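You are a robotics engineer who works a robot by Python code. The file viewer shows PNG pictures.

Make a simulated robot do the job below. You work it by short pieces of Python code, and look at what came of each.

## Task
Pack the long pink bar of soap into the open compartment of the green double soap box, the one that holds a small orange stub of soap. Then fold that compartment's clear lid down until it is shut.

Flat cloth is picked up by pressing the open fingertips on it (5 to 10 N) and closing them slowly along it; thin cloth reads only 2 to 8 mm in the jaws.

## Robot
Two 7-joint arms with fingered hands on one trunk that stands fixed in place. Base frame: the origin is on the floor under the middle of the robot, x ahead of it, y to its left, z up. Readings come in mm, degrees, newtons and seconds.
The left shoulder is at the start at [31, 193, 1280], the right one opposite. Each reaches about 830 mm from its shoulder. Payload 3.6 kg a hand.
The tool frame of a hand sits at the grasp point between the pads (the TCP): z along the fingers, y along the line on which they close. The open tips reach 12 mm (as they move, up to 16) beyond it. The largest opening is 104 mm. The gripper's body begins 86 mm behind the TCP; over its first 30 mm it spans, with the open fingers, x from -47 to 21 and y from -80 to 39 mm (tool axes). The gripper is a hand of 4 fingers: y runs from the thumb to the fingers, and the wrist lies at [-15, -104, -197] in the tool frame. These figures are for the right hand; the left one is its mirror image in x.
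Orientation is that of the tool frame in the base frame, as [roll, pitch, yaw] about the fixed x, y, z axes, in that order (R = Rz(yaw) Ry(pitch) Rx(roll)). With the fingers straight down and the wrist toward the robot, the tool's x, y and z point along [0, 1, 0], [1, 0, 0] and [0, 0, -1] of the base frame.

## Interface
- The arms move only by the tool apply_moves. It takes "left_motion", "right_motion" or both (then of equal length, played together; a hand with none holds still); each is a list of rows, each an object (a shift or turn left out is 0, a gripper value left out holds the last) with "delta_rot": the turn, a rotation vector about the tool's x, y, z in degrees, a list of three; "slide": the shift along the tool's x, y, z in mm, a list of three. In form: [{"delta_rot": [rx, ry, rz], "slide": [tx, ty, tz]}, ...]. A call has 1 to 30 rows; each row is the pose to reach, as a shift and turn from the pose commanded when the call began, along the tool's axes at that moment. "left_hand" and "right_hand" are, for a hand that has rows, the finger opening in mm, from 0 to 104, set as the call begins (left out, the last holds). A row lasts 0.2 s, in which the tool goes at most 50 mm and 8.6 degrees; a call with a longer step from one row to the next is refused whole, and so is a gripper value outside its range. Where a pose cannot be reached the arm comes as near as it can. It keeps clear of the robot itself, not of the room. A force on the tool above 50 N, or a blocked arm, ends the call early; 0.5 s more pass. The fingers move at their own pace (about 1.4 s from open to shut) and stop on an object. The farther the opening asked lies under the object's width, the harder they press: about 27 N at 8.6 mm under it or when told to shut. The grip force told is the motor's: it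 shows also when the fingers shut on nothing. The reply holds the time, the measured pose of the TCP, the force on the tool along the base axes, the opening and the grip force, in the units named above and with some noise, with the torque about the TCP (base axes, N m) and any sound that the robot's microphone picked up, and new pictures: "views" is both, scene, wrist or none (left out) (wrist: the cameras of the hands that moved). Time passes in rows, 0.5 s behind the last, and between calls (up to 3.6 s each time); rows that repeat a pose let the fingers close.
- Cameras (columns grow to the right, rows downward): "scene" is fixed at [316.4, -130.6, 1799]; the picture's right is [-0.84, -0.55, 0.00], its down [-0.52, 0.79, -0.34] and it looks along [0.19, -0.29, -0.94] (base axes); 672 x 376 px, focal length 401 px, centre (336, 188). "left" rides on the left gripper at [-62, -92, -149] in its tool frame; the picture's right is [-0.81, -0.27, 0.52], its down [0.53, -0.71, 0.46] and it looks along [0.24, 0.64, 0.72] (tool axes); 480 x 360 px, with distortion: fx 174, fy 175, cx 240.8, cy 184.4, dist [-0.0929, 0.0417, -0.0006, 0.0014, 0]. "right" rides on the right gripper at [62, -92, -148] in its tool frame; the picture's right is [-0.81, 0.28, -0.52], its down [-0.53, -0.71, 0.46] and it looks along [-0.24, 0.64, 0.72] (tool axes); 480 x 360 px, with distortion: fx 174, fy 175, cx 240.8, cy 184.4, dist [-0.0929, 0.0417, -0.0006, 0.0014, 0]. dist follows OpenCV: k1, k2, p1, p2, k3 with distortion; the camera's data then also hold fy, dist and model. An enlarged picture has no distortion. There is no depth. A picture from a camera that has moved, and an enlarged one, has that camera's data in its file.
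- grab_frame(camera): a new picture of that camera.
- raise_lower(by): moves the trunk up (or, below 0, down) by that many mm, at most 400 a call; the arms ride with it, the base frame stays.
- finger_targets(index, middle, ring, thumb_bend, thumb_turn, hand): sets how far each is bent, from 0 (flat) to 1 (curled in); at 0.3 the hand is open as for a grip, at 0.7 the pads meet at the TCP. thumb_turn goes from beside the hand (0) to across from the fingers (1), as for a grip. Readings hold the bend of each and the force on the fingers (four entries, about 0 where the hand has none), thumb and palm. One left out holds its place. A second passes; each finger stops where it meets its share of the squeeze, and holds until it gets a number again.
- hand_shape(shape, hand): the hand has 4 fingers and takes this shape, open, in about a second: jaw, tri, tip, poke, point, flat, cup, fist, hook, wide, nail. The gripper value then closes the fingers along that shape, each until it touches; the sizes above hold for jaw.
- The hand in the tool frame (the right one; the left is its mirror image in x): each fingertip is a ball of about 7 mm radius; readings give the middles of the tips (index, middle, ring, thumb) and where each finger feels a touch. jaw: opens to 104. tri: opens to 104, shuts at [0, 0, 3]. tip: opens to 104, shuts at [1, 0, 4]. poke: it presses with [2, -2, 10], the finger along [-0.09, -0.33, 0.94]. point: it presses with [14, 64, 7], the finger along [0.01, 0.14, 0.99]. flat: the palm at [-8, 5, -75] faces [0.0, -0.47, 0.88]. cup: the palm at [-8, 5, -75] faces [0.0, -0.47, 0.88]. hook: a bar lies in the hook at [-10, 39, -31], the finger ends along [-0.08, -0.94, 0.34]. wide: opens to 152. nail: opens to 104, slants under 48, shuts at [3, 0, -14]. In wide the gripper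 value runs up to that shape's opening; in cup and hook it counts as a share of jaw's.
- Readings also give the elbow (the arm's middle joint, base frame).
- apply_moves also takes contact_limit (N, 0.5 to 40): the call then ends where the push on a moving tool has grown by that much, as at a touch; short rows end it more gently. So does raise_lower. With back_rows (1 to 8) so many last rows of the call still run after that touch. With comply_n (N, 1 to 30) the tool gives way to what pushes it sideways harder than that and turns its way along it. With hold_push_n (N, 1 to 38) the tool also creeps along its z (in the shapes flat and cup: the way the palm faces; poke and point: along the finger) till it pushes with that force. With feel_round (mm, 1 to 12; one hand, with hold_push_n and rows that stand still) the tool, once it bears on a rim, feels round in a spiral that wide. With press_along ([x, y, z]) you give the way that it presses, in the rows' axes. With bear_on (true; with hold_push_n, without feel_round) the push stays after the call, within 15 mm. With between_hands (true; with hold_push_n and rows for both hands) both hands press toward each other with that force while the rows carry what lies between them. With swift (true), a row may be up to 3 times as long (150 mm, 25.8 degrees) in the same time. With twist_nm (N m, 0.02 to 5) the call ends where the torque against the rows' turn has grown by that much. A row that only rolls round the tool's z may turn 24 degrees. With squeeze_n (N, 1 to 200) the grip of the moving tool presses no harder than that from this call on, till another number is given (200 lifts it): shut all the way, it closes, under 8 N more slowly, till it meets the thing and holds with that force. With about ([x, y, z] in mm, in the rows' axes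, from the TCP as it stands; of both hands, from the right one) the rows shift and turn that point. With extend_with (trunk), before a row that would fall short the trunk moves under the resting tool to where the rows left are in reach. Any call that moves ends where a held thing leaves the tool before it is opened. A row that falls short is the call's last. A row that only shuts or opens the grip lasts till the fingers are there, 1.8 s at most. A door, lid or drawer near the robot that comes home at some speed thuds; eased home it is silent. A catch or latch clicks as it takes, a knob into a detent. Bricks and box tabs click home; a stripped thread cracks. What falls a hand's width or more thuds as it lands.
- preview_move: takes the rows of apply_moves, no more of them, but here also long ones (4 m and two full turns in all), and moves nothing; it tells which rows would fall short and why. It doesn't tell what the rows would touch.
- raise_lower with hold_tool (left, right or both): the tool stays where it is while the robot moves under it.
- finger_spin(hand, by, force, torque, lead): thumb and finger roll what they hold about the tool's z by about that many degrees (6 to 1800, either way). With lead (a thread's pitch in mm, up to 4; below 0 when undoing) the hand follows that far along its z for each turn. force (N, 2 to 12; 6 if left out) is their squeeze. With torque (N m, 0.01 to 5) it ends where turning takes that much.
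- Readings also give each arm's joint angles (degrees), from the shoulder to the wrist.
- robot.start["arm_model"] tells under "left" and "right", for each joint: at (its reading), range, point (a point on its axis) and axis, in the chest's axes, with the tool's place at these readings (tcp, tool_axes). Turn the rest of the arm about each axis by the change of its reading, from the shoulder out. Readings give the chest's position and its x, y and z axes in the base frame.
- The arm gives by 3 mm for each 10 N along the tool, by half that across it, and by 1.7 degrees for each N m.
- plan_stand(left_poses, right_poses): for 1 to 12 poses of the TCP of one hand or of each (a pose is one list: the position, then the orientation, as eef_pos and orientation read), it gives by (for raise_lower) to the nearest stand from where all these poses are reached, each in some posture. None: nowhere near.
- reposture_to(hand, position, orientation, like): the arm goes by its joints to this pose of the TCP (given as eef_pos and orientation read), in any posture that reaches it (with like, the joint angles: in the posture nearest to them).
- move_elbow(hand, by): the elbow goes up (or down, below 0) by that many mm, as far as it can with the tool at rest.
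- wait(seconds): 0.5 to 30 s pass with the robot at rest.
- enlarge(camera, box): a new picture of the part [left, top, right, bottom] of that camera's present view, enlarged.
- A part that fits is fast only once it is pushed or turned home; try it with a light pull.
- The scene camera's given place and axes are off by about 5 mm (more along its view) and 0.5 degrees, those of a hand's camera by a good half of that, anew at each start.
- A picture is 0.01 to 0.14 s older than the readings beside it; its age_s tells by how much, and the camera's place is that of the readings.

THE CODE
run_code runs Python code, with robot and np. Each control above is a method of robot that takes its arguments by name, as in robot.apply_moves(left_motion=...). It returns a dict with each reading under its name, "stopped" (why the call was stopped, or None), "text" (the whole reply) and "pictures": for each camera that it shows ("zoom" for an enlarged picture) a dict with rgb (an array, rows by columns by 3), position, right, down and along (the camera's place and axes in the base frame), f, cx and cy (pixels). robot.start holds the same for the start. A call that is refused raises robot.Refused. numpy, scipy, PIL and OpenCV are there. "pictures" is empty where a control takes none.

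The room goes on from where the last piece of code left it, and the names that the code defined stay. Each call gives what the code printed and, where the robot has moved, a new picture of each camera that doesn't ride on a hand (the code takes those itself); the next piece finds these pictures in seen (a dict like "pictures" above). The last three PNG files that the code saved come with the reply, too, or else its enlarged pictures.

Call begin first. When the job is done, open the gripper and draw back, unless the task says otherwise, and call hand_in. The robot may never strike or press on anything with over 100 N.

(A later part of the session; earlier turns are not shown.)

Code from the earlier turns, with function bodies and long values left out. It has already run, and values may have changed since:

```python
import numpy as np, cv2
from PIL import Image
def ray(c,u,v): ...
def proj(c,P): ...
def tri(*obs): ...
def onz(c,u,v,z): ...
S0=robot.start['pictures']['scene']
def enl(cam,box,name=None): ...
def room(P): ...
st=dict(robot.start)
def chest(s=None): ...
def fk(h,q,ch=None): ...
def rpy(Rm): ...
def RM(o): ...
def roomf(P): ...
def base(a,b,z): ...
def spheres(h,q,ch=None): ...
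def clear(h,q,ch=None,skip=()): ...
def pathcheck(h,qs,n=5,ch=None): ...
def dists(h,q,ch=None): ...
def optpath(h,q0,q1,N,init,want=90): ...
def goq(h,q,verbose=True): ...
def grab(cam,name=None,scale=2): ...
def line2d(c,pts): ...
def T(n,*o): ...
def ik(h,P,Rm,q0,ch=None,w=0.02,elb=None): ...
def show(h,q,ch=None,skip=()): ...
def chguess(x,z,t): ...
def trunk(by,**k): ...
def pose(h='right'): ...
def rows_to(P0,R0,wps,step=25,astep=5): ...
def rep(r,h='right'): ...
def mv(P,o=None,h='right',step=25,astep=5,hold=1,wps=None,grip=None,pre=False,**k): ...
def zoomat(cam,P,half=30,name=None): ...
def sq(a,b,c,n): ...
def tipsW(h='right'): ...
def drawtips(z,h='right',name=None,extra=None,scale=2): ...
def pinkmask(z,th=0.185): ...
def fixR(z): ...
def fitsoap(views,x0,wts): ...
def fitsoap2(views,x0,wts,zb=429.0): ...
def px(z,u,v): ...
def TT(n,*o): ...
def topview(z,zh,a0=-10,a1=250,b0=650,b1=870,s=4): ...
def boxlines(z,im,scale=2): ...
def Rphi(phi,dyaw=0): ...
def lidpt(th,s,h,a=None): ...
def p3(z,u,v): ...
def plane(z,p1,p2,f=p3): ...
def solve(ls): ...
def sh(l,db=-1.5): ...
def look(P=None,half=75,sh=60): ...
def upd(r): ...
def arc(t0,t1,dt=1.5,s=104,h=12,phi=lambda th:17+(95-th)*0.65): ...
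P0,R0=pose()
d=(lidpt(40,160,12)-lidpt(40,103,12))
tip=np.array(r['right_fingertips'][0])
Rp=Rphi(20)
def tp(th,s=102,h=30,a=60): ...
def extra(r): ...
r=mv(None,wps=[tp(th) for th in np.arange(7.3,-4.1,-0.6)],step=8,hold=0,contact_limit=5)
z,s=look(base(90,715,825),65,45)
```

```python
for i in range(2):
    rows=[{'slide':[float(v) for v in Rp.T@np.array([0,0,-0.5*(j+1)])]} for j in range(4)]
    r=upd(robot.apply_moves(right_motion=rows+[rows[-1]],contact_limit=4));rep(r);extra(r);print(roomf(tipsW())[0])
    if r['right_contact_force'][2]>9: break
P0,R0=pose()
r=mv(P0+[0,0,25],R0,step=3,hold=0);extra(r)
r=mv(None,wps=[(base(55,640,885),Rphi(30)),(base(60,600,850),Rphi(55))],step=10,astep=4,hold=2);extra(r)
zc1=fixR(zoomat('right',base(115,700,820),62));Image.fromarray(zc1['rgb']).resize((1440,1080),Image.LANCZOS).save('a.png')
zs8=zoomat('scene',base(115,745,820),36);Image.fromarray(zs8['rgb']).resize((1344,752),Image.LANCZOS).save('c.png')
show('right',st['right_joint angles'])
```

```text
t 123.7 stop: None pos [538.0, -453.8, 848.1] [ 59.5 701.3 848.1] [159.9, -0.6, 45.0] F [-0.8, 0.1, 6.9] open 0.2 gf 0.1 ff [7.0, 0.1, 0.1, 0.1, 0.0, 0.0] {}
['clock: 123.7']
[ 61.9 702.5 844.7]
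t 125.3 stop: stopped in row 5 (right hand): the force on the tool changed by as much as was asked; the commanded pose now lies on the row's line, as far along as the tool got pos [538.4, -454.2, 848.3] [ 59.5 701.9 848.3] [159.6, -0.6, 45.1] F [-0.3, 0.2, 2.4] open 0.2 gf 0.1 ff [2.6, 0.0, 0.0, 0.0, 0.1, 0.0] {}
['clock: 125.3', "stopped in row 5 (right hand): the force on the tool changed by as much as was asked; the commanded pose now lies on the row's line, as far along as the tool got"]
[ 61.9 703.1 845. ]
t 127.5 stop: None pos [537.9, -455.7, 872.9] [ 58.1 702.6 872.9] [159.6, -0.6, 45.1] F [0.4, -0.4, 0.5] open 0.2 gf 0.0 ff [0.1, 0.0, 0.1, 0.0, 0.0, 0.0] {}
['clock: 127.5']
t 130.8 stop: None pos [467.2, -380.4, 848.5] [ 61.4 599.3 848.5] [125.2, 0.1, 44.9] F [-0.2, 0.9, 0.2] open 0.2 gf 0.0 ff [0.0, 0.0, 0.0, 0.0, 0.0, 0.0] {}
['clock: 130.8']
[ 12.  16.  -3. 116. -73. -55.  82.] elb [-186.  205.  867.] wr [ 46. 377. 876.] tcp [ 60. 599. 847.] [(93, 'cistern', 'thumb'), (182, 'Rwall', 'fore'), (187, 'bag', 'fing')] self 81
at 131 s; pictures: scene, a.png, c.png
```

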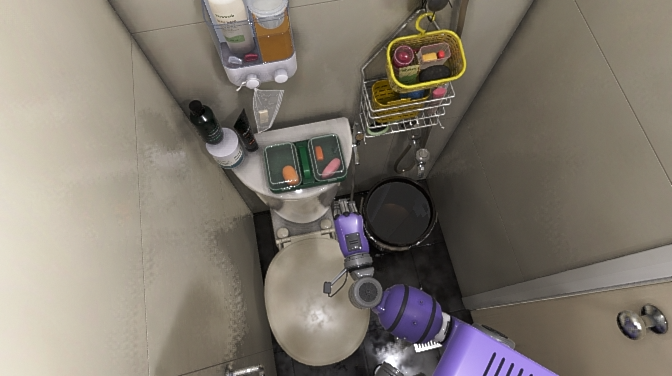

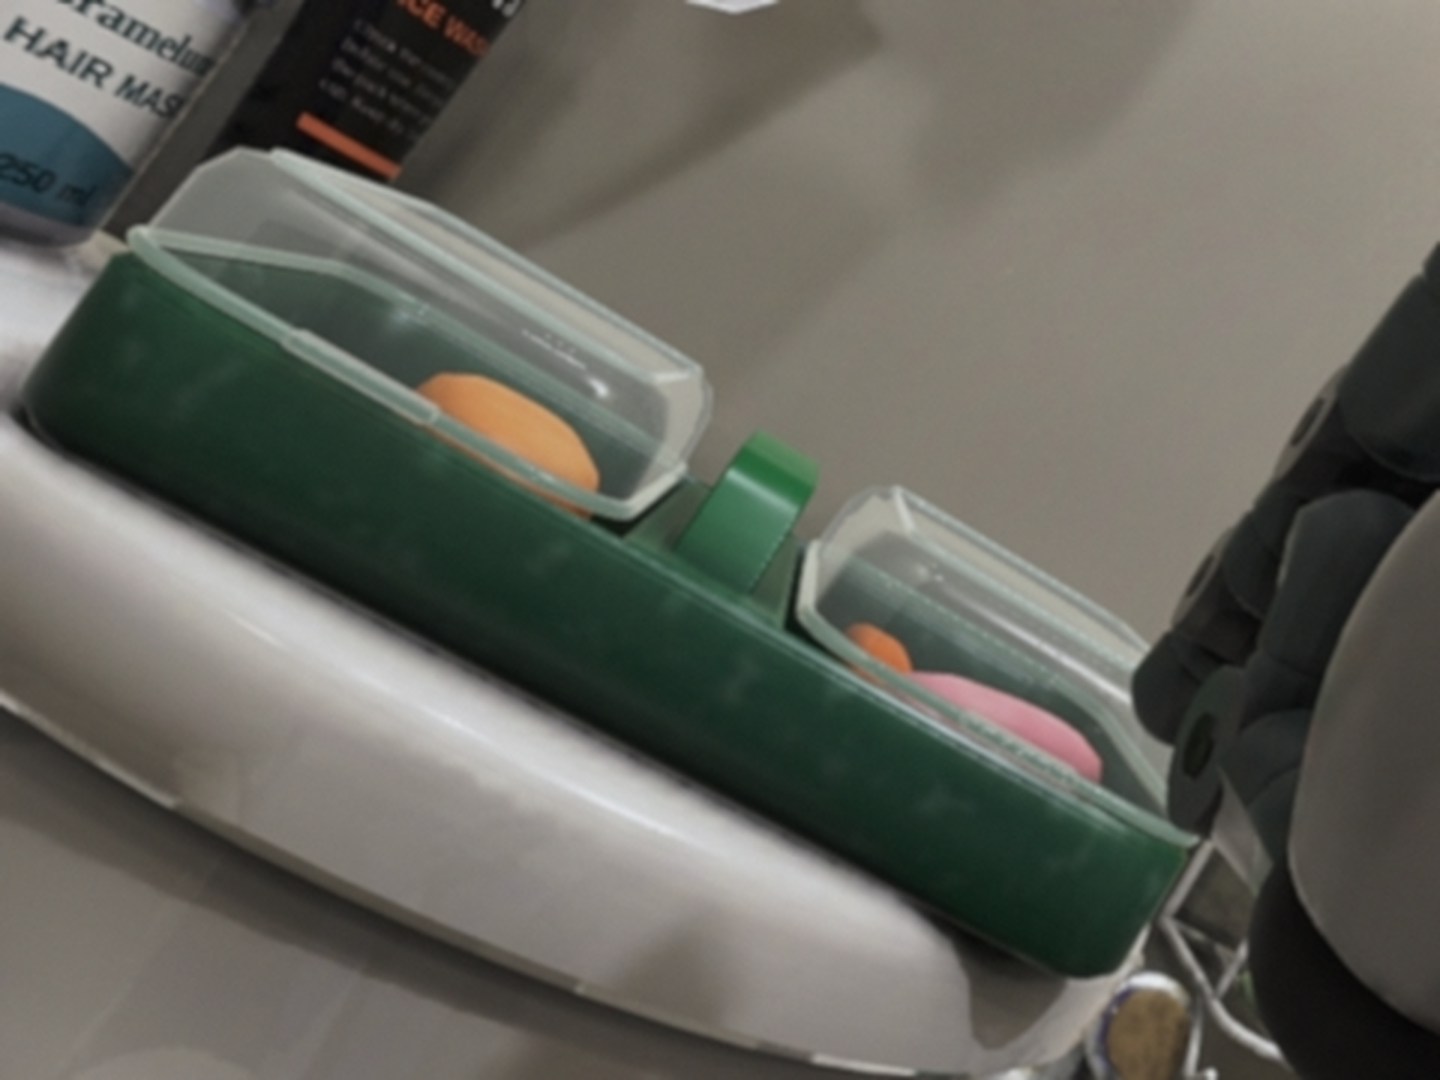

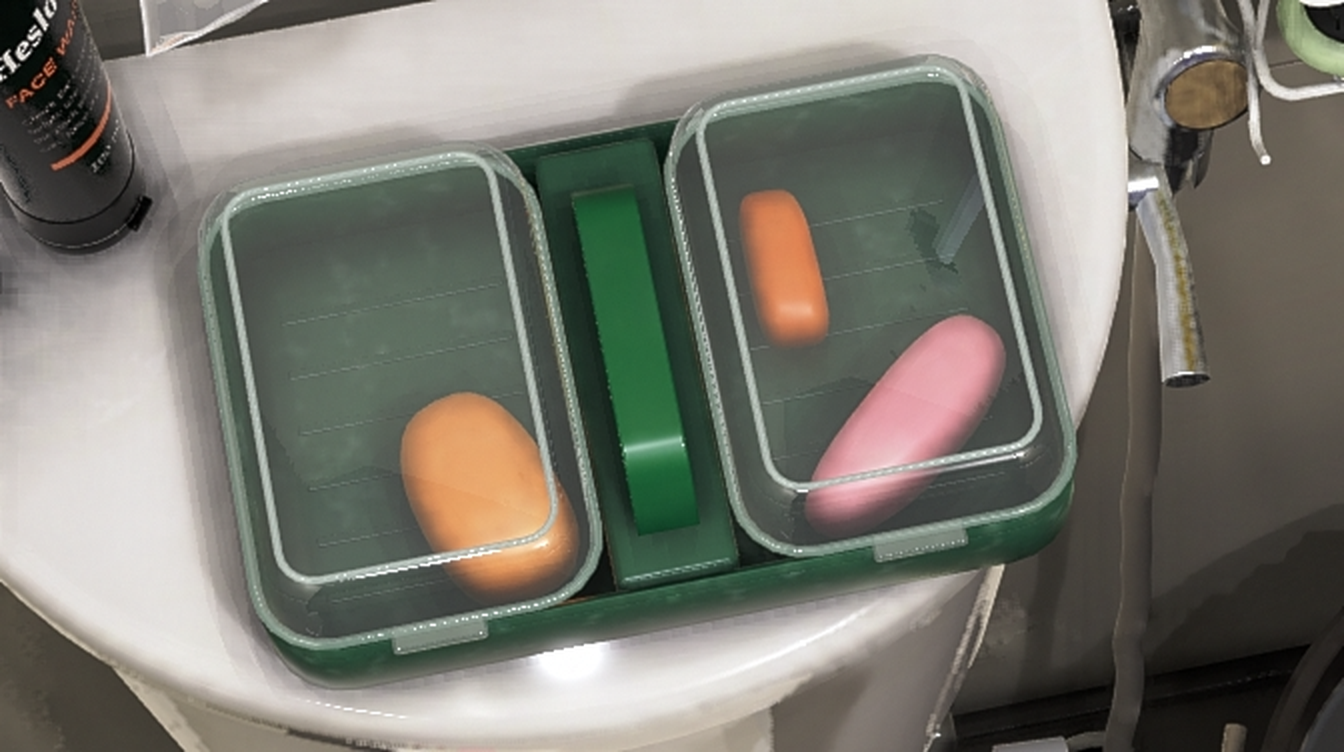

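```python
zc2=fixR(zoomat('right',base(62,685,818),31));zc3=fixR(zoomat('right',base(180,685,818),31))
Image.fromarray(np.hstack([zc3['rgb'],zc2['rgb']])).resize((1920,720),Image.LANCZOS).save('a.png')
r=mv(base(60,540,900),Rphi(15),step=12,astep=4,hold=0)
r=upd(robot.hand_shape(shape='jaw',hand='right'))
r=upd(robot.apply_moves(right_motion=[{}]*4,right_hand=104));rep(r)
r=upd(robot.wait(seconds=3));extra(r);show('right',st['right_joint angles']);show('left',st['left_joint angles'])
S1=robot.grab_frame(camera='scene')['pictures']['scene']
cr=lambda s:cv2.resize(s['rgb'][0:215,170:480],None,fx=3,fy=3,interpolation=cv2.INTER_CUBIC)
Image.fromarray(np.hstack([cr(S0),cr(S1)])).save('b.png')
zfin=zoomat('right',base(115,740,820),50,'c.png')
```

```text
t 133.3 stop: None pos [424.4, -339.4, 900.5] [ 60.1 540.1 900.5] [165.0, -0.2, 45.1] F [0.3, -0.8, 0.5] open 0.2 gf 0.0 ff [0.1, 0.1, 0.0, 0.0, 0.0, 0.0] {}
t 135.2 stop: None pos [424.5, -339.7, 900.5] [ 60.  540.4 900.5] [165.0, -0.1, 45.0] F [-0.7, 0.3, 0.1] open 98.6 gf 0.0 ff [0.0, 0.1, 0.0, 0.0, 0.0, 0.1] {}
['clock: 138.2']
[  28.   15.    6.  140.  -19. -101.   34.] elb [-125.  266.  863.] wr [  44.  389. 1063.] tcp [ 59. 541. 900.] [(149, 'cistern', 'fing'), (198, 'basket', 'fing'), (203, 'bag', 'fing')] self 111
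[-34.  19.   2. 107.  -1.   4.  -0.] elb [  83. -332. 1000.] wr [ 206. -196.  776.] tcp [290. -82. 603.] [(137, 'sink', 'fing'), (149, 'Lwall', 'fing'), (152, 'holder', 'fing')] self 81
at 138 s; pictures: scene, a.png, b.png, c.png
```

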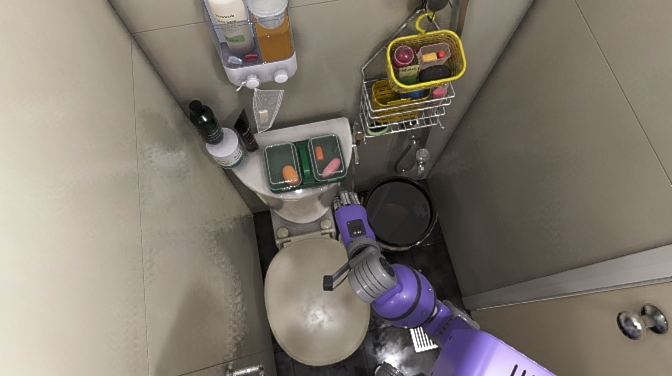

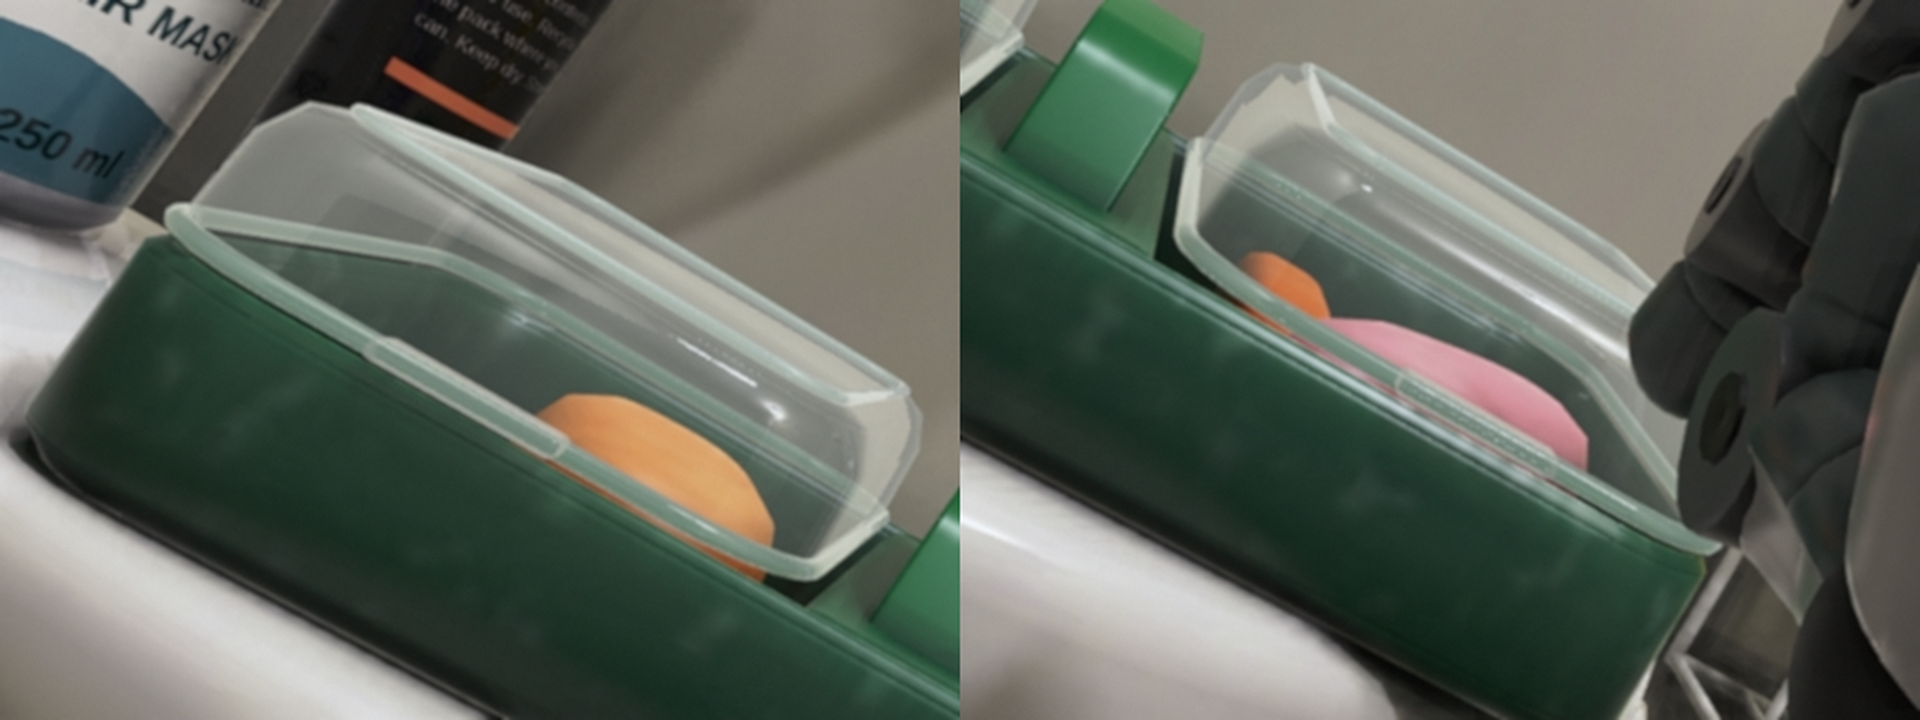

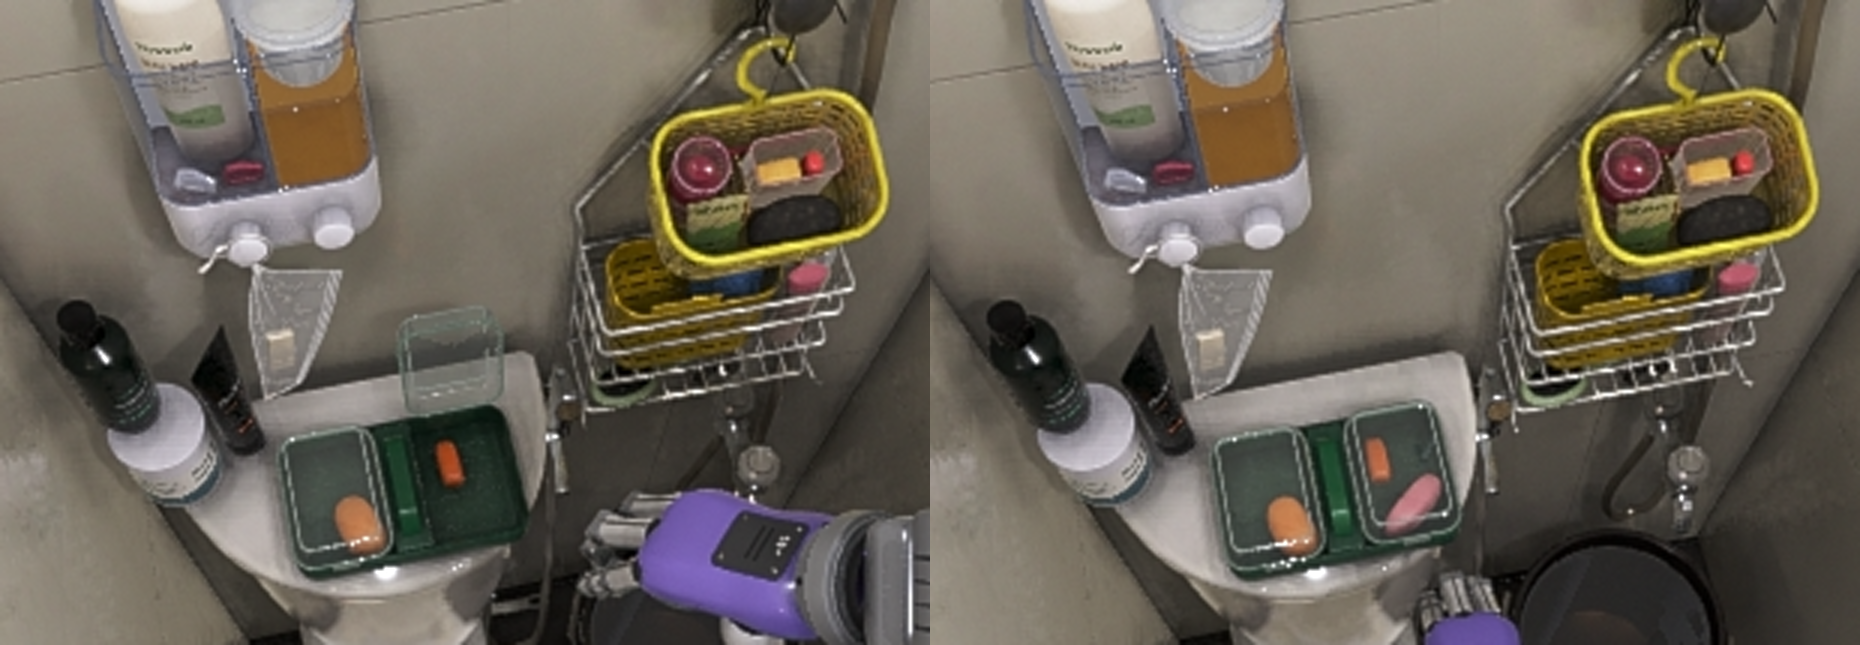

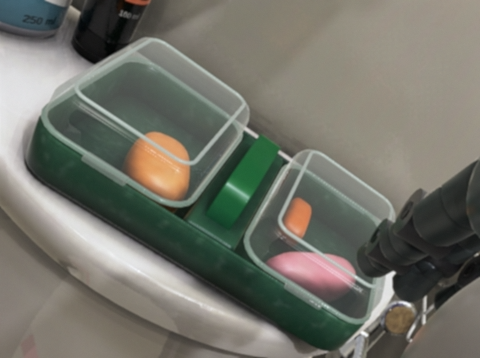

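Request:
hand_in()

```text
Handed in.
```

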